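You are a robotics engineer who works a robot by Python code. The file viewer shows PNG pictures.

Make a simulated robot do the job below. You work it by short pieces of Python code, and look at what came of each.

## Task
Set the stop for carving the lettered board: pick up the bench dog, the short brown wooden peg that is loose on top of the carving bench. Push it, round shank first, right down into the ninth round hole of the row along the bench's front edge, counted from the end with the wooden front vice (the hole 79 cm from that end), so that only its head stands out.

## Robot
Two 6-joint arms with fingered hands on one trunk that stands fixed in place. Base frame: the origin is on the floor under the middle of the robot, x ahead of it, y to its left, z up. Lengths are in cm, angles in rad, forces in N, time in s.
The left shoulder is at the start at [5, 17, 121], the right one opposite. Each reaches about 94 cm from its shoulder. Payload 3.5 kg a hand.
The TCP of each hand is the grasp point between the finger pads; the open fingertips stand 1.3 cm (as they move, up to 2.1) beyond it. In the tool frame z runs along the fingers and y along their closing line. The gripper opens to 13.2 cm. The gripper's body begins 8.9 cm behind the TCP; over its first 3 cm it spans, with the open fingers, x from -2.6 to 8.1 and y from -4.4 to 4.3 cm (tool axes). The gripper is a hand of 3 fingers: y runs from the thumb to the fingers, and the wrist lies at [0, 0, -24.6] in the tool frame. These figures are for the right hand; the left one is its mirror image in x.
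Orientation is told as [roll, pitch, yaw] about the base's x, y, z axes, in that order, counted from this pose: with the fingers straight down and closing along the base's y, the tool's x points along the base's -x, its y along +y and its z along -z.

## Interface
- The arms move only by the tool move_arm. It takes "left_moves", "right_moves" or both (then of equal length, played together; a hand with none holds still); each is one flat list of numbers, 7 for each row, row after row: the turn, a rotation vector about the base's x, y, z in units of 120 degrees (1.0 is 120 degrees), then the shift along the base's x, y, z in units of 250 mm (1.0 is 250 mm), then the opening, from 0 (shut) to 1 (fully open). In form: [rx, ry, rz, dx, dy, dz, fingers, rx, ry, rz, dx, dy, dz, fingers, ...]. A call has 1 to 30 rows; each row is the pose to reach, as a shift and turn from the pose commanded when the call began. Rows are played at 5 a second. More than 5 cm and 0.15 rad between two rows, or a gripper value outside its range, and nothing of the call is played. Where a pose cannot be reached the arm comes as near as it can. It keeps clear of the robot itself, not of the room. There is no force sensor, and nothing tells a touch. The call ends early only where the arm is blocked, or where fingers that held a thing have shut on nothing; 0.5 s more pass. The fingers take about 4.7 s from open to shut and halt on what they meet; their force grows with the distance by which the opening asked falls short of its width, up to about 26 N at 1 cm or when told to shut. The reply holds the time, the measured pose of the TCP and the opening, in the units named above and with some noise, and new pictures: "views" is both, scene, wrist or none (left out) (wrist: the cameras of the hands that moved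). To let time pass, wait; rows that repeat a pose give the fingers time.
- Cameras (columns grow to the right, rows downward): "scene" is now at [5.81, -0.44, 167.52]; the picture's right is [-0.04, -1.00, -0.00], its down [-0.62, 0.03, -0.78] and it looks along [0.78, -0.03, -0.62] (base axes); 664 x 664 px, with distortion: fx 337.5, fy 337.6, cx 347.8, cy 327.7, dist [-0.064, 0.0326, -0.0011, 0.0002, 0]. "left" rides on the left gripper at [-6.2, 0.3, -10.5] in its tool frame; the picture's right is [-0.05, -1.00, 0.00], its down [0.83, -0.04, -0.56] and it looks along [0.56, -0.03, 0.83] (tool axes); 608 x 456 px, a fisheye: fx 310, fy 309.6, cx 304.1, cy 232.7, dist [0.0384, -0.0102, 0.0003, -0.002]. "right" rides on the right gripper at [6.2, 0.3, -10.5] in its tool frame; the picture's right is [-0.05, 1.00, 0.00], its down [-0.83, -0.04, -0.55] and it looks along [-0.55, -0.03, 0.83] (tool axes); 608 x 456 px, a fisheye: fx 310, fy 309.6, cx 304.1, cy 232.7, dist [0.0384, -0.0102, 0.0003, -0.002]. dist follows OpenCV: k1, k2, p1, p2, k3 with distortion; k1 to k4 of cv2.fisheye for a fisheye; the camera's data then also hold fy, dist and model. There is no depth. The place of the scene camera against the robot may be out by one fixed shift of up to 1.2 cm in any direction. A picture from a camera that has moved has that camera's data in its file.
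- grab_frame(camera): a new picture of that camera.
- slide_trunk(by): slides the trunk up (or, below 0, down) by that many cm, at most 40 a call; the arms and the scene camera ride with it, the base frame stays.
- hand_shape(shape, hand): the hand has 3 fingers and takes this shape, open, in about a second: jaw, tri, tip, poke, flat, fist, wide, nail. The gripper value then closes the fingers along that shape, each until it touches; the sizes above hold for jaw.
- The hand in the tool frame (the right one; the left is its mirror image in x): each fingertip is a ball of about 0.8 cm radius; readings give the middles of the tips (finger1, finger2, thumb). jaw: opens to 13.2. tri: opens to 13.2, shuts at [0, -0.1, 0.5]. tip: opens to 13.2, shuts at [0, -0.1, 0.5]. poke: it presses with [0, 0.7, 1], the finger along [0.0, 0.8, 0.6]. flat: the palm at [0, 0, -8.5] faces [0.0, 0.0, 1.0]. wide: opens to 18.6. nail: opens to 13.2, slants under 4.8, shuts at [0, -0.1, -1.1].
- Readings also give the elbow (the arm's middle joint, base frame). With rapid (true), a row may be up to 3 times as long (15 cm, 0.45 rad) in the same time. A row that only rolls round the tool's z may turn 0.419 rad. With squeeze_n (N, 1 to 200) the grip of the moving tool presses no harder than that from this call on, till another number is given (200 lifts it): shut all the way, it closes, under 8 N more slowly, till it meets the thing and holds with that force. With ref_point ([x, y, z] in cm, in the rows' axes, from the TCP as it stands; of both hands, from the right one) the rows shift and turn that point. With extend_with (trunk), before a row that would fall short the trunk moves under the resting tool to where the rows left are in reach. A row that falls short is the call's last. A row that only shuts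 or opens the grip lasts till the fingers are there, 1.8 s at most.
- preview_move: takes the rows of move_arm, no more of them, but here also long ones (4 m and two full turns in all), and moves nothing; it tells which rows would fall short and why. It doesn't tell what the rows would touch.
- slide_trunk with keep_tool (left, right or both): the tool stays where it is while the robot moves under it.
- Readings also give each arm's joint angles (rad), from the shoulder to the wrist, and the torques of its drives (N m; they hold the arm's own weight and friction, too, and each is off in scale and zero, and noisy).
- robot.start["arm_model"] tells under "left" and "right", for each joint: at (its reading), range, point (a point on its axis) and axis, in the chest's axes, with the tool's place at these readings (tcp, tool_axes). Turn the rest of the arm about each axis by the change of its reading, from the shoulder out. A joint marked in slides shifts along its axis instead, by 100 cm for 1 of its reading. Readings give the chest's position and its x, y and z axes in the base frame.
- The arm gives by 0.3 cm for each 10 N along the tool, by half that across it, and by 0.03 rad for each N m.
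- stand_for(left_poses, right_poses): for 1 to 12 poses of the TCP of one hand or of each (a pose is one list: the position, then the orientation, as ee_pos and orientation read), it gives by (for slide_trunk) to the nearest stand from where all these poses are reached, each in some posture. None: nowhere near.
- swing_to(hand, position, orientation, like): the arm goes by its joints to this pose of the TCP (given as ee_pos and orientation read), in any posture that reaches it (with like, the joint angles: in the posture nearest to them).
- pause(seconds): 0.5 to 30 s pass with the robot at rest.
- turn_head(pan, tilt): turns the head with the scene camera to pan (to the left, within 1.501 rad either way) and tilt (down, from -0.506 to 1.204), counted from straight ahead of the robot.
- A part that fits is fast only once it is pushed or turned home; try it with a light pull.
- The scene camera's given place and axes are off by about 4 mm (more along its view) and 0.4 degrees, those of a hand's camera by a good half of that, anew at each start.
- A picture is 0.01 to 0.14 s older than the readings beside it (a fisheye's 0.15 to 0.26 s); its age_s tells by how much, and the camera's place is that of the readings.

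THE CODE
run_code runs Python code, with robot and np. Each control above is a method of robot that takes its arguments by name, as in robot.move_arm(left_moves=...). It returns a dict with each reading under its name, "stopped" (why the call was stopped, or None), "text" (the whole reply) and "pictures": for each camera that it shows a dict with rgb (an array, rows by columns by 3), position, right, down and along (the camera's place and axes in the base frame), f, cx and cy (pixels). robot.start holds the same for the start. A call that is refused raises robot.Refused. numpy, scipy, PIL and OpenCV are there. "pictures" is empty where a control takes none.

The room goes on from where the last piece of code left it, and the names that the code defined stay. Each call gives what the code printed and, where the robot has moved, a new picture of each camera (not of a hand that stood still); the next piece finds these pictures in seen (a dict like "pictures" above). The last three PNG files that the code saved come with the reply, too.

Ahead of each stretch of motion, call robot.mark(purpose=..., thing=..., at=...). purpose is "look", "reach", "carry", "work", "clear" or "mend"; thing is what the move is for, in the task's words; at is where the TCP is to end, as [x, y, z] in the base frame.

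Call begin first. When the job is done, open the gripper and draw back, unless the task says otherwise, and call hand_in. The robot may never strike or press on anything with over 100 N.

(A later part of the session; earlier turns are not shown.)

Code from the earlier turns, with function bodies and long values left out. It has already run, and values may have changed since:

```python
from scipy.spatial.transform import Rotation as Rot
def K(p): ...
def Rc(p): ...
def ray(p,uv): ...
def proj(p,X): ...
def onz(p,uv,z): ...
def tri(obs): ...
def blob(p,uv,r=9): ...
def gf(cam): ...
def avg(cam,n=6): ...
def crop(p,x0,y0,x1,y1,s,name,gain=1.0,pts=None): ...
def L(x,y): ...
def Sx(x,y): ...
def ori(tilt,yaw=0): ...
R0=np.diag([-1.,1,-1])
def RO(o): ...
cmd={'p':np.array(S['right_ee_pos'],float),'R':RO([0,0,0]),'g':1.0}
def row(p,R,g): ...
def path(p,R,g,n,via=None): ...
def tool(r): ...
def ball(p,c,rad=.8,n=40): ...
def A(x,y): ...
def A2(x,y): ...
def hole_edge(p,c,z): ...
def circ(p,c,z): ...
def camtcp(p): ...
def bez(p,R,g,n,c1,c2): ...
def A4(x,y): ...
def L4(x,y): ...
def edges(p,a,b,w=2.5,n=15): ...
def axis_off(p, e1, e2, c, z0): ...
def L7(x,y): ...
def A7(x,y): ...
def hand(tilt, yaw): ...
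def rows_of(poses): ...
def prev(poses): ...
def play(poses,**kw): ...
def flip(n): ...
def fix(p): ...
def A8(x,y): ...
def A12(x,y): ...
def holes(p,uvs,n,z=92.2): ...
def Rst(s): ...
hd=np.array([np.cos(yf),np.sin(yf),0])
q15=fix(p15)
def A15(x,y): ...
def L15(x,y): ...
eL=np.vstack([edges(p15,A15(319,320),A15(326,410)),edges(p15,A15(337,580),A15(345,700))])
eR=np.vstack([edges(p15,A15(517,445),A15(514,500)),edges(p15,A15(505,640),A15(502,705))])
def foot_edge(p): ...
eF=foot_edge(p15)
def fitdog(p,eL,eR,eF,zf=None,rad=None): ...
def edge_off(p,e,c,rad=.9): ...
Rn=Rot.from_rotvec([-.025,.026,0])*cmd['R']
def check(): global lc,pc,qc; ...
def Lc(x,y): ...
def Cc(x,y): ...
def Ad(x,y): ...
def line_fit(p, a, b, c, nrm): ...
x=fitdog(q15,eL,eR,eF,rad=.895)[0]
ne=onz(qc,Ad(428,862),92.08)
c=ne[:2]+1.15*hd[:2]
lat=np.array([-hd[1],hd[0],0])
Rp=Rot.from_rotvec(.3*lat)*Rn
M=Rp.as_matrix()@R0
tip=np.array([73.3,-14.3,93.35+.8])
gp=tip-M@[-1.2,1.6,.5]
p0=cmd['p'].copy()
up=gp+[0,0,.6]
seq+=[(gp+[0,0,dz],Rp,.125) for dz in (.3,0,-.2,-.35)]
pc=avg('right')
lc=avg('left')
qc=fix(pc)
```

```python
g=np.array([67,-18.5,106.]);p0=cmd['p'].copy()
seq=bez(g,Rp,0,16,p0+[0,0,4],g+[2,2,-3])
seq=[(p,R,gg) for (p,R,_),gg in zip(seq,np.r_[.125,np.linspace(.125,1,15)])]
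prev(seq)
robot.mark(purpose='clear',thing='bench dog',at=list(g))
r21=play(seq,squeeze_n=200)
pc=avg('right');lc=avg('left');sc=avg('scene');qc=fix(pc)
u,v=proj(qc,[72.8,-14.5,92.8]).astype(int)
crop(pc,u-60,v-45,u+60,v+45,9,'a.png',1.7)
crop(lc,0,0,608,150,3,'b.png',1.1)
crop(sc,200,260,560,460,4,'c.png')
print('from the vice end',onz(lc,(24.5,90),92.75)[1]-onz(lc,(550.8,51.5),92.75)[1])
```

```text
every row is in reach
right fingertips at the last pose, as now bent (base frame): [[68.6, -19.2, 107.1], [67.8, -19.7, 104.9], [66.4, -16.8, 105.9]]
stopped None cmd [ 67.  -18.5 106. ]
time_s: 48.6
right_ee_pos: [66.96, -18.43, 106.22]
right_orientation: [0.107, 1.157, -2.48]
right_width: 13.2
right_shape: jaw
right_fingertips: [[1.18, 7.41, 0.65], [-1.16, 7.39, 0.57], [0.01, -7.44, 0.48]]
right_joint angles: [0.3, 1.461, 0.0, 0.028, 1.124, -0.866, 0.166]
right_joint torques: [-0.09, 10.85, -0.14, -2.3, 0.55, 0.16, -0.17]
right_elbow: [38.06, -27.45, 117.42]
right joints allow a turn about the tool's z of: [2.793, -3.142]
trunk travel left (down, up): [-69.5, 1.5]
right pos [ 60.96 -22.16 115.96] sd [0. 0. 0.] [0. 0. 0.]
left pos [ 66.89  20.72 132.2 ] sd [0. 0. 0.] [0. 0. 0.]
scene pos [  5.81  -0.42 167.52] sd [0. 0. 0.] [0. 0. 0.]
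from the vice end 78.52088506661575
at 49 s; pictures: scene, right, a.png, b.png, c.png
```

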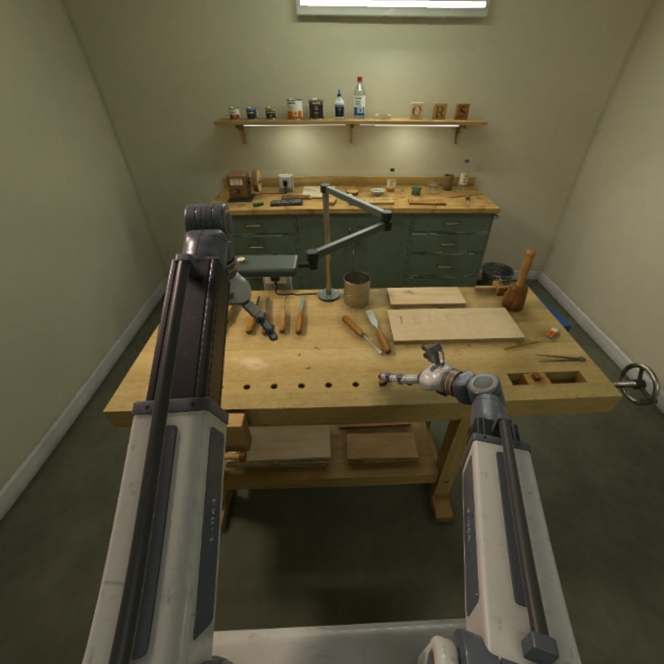

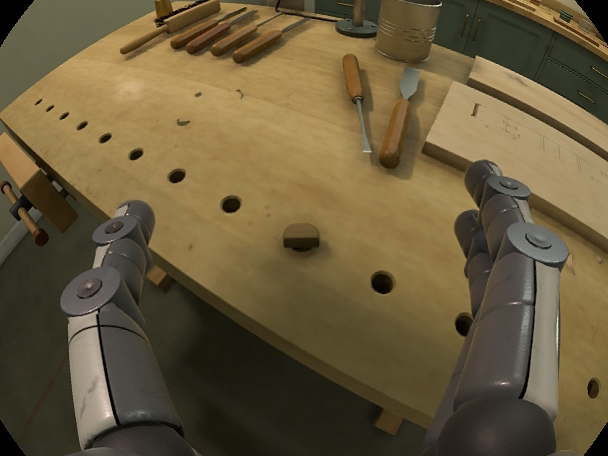

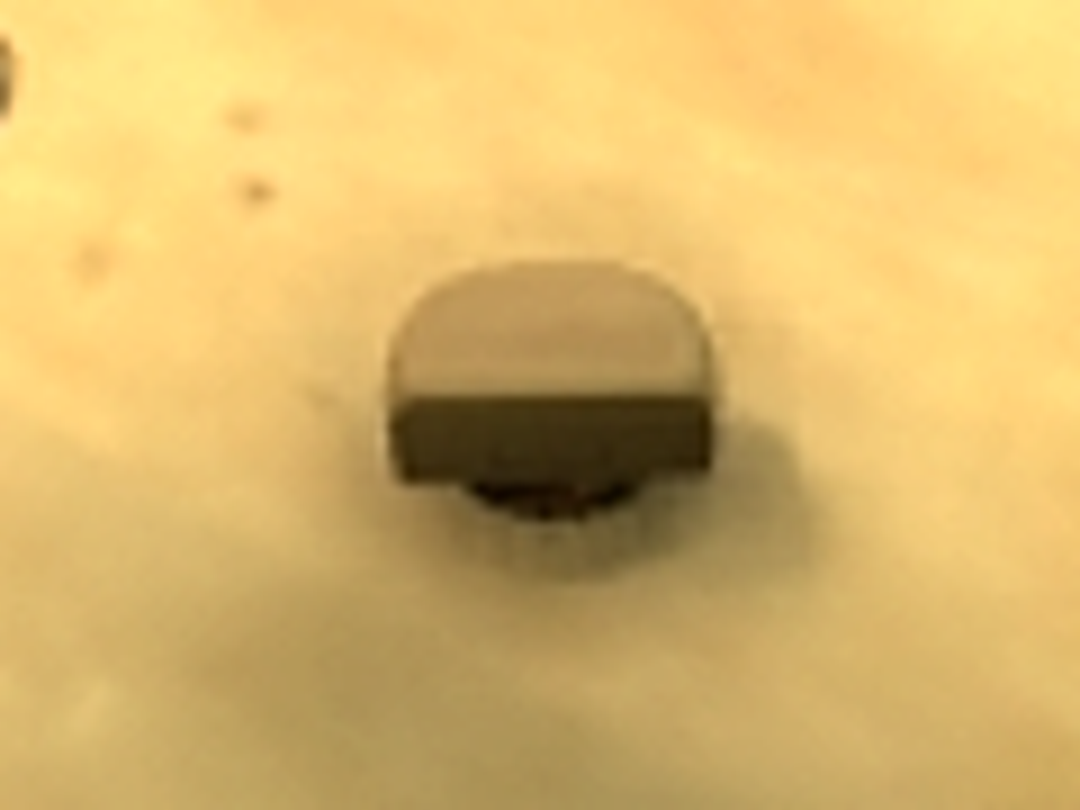

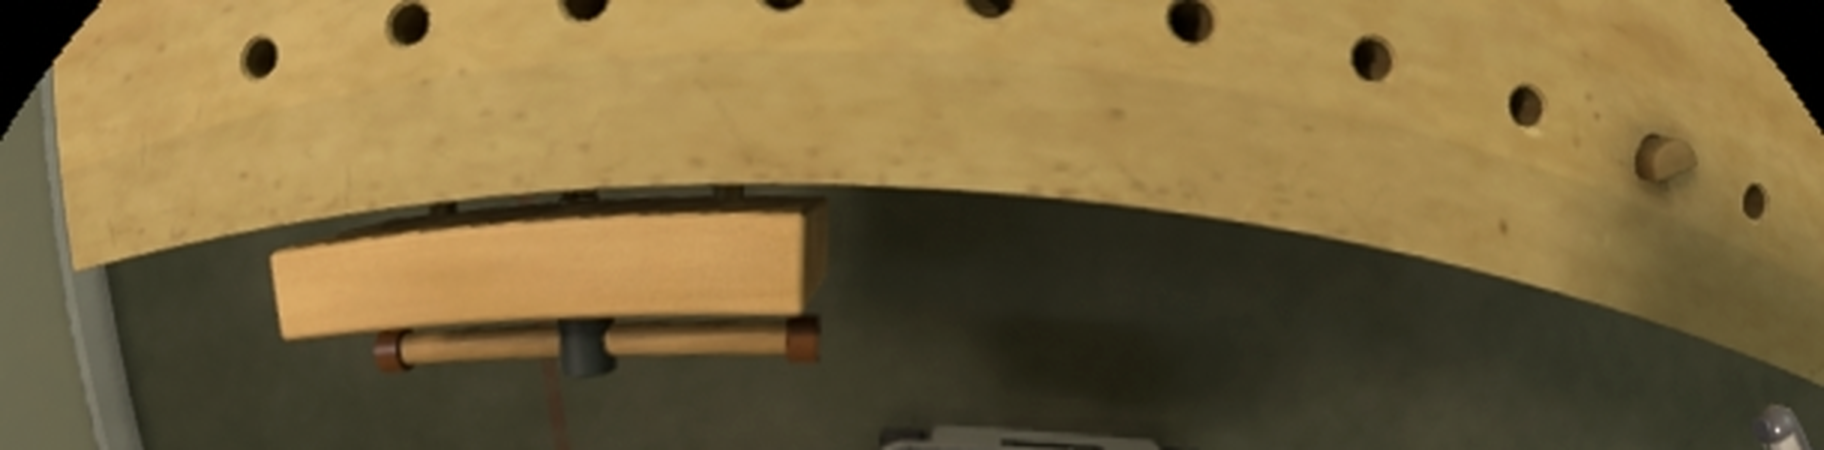

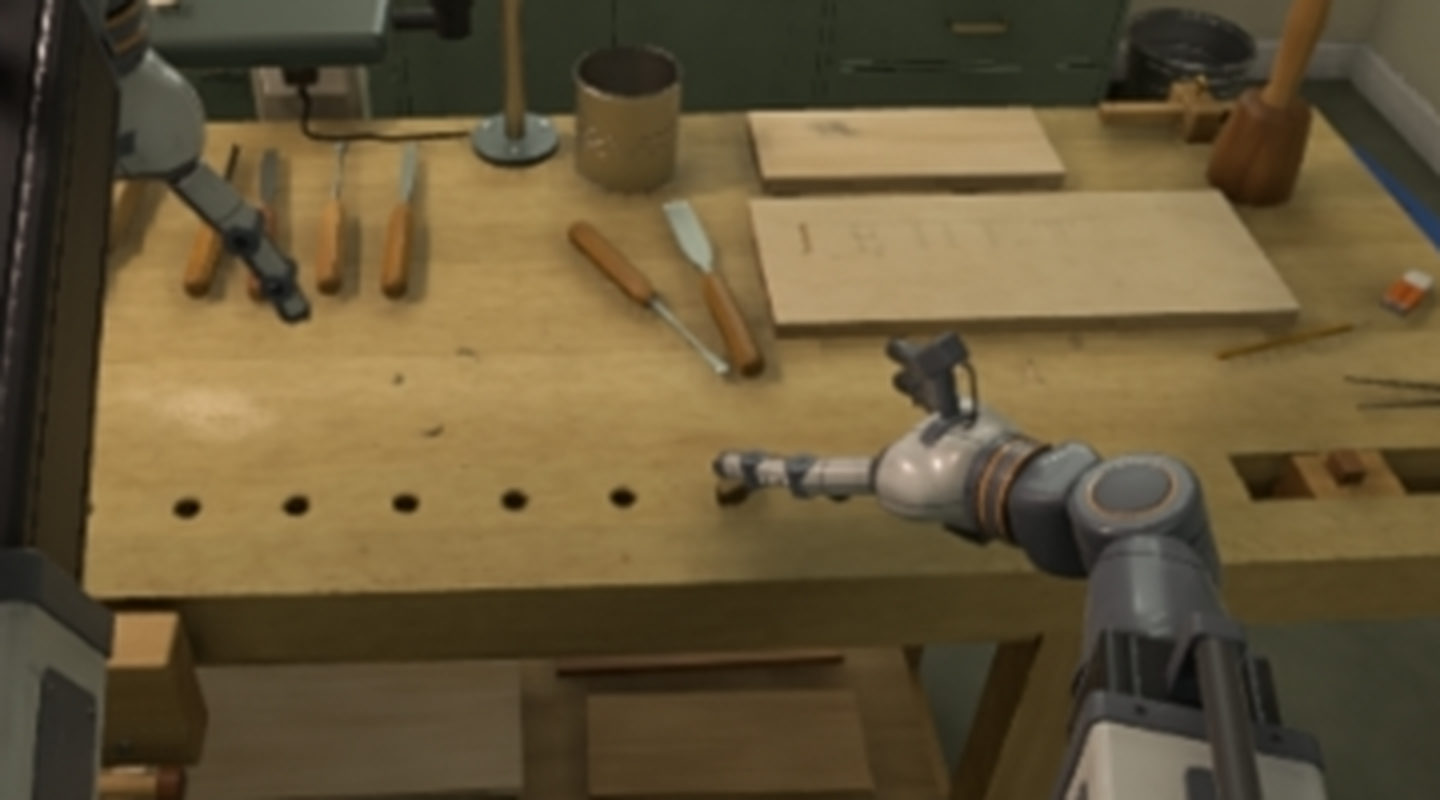

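Request:
hand_in()

```text
Handed in.
```

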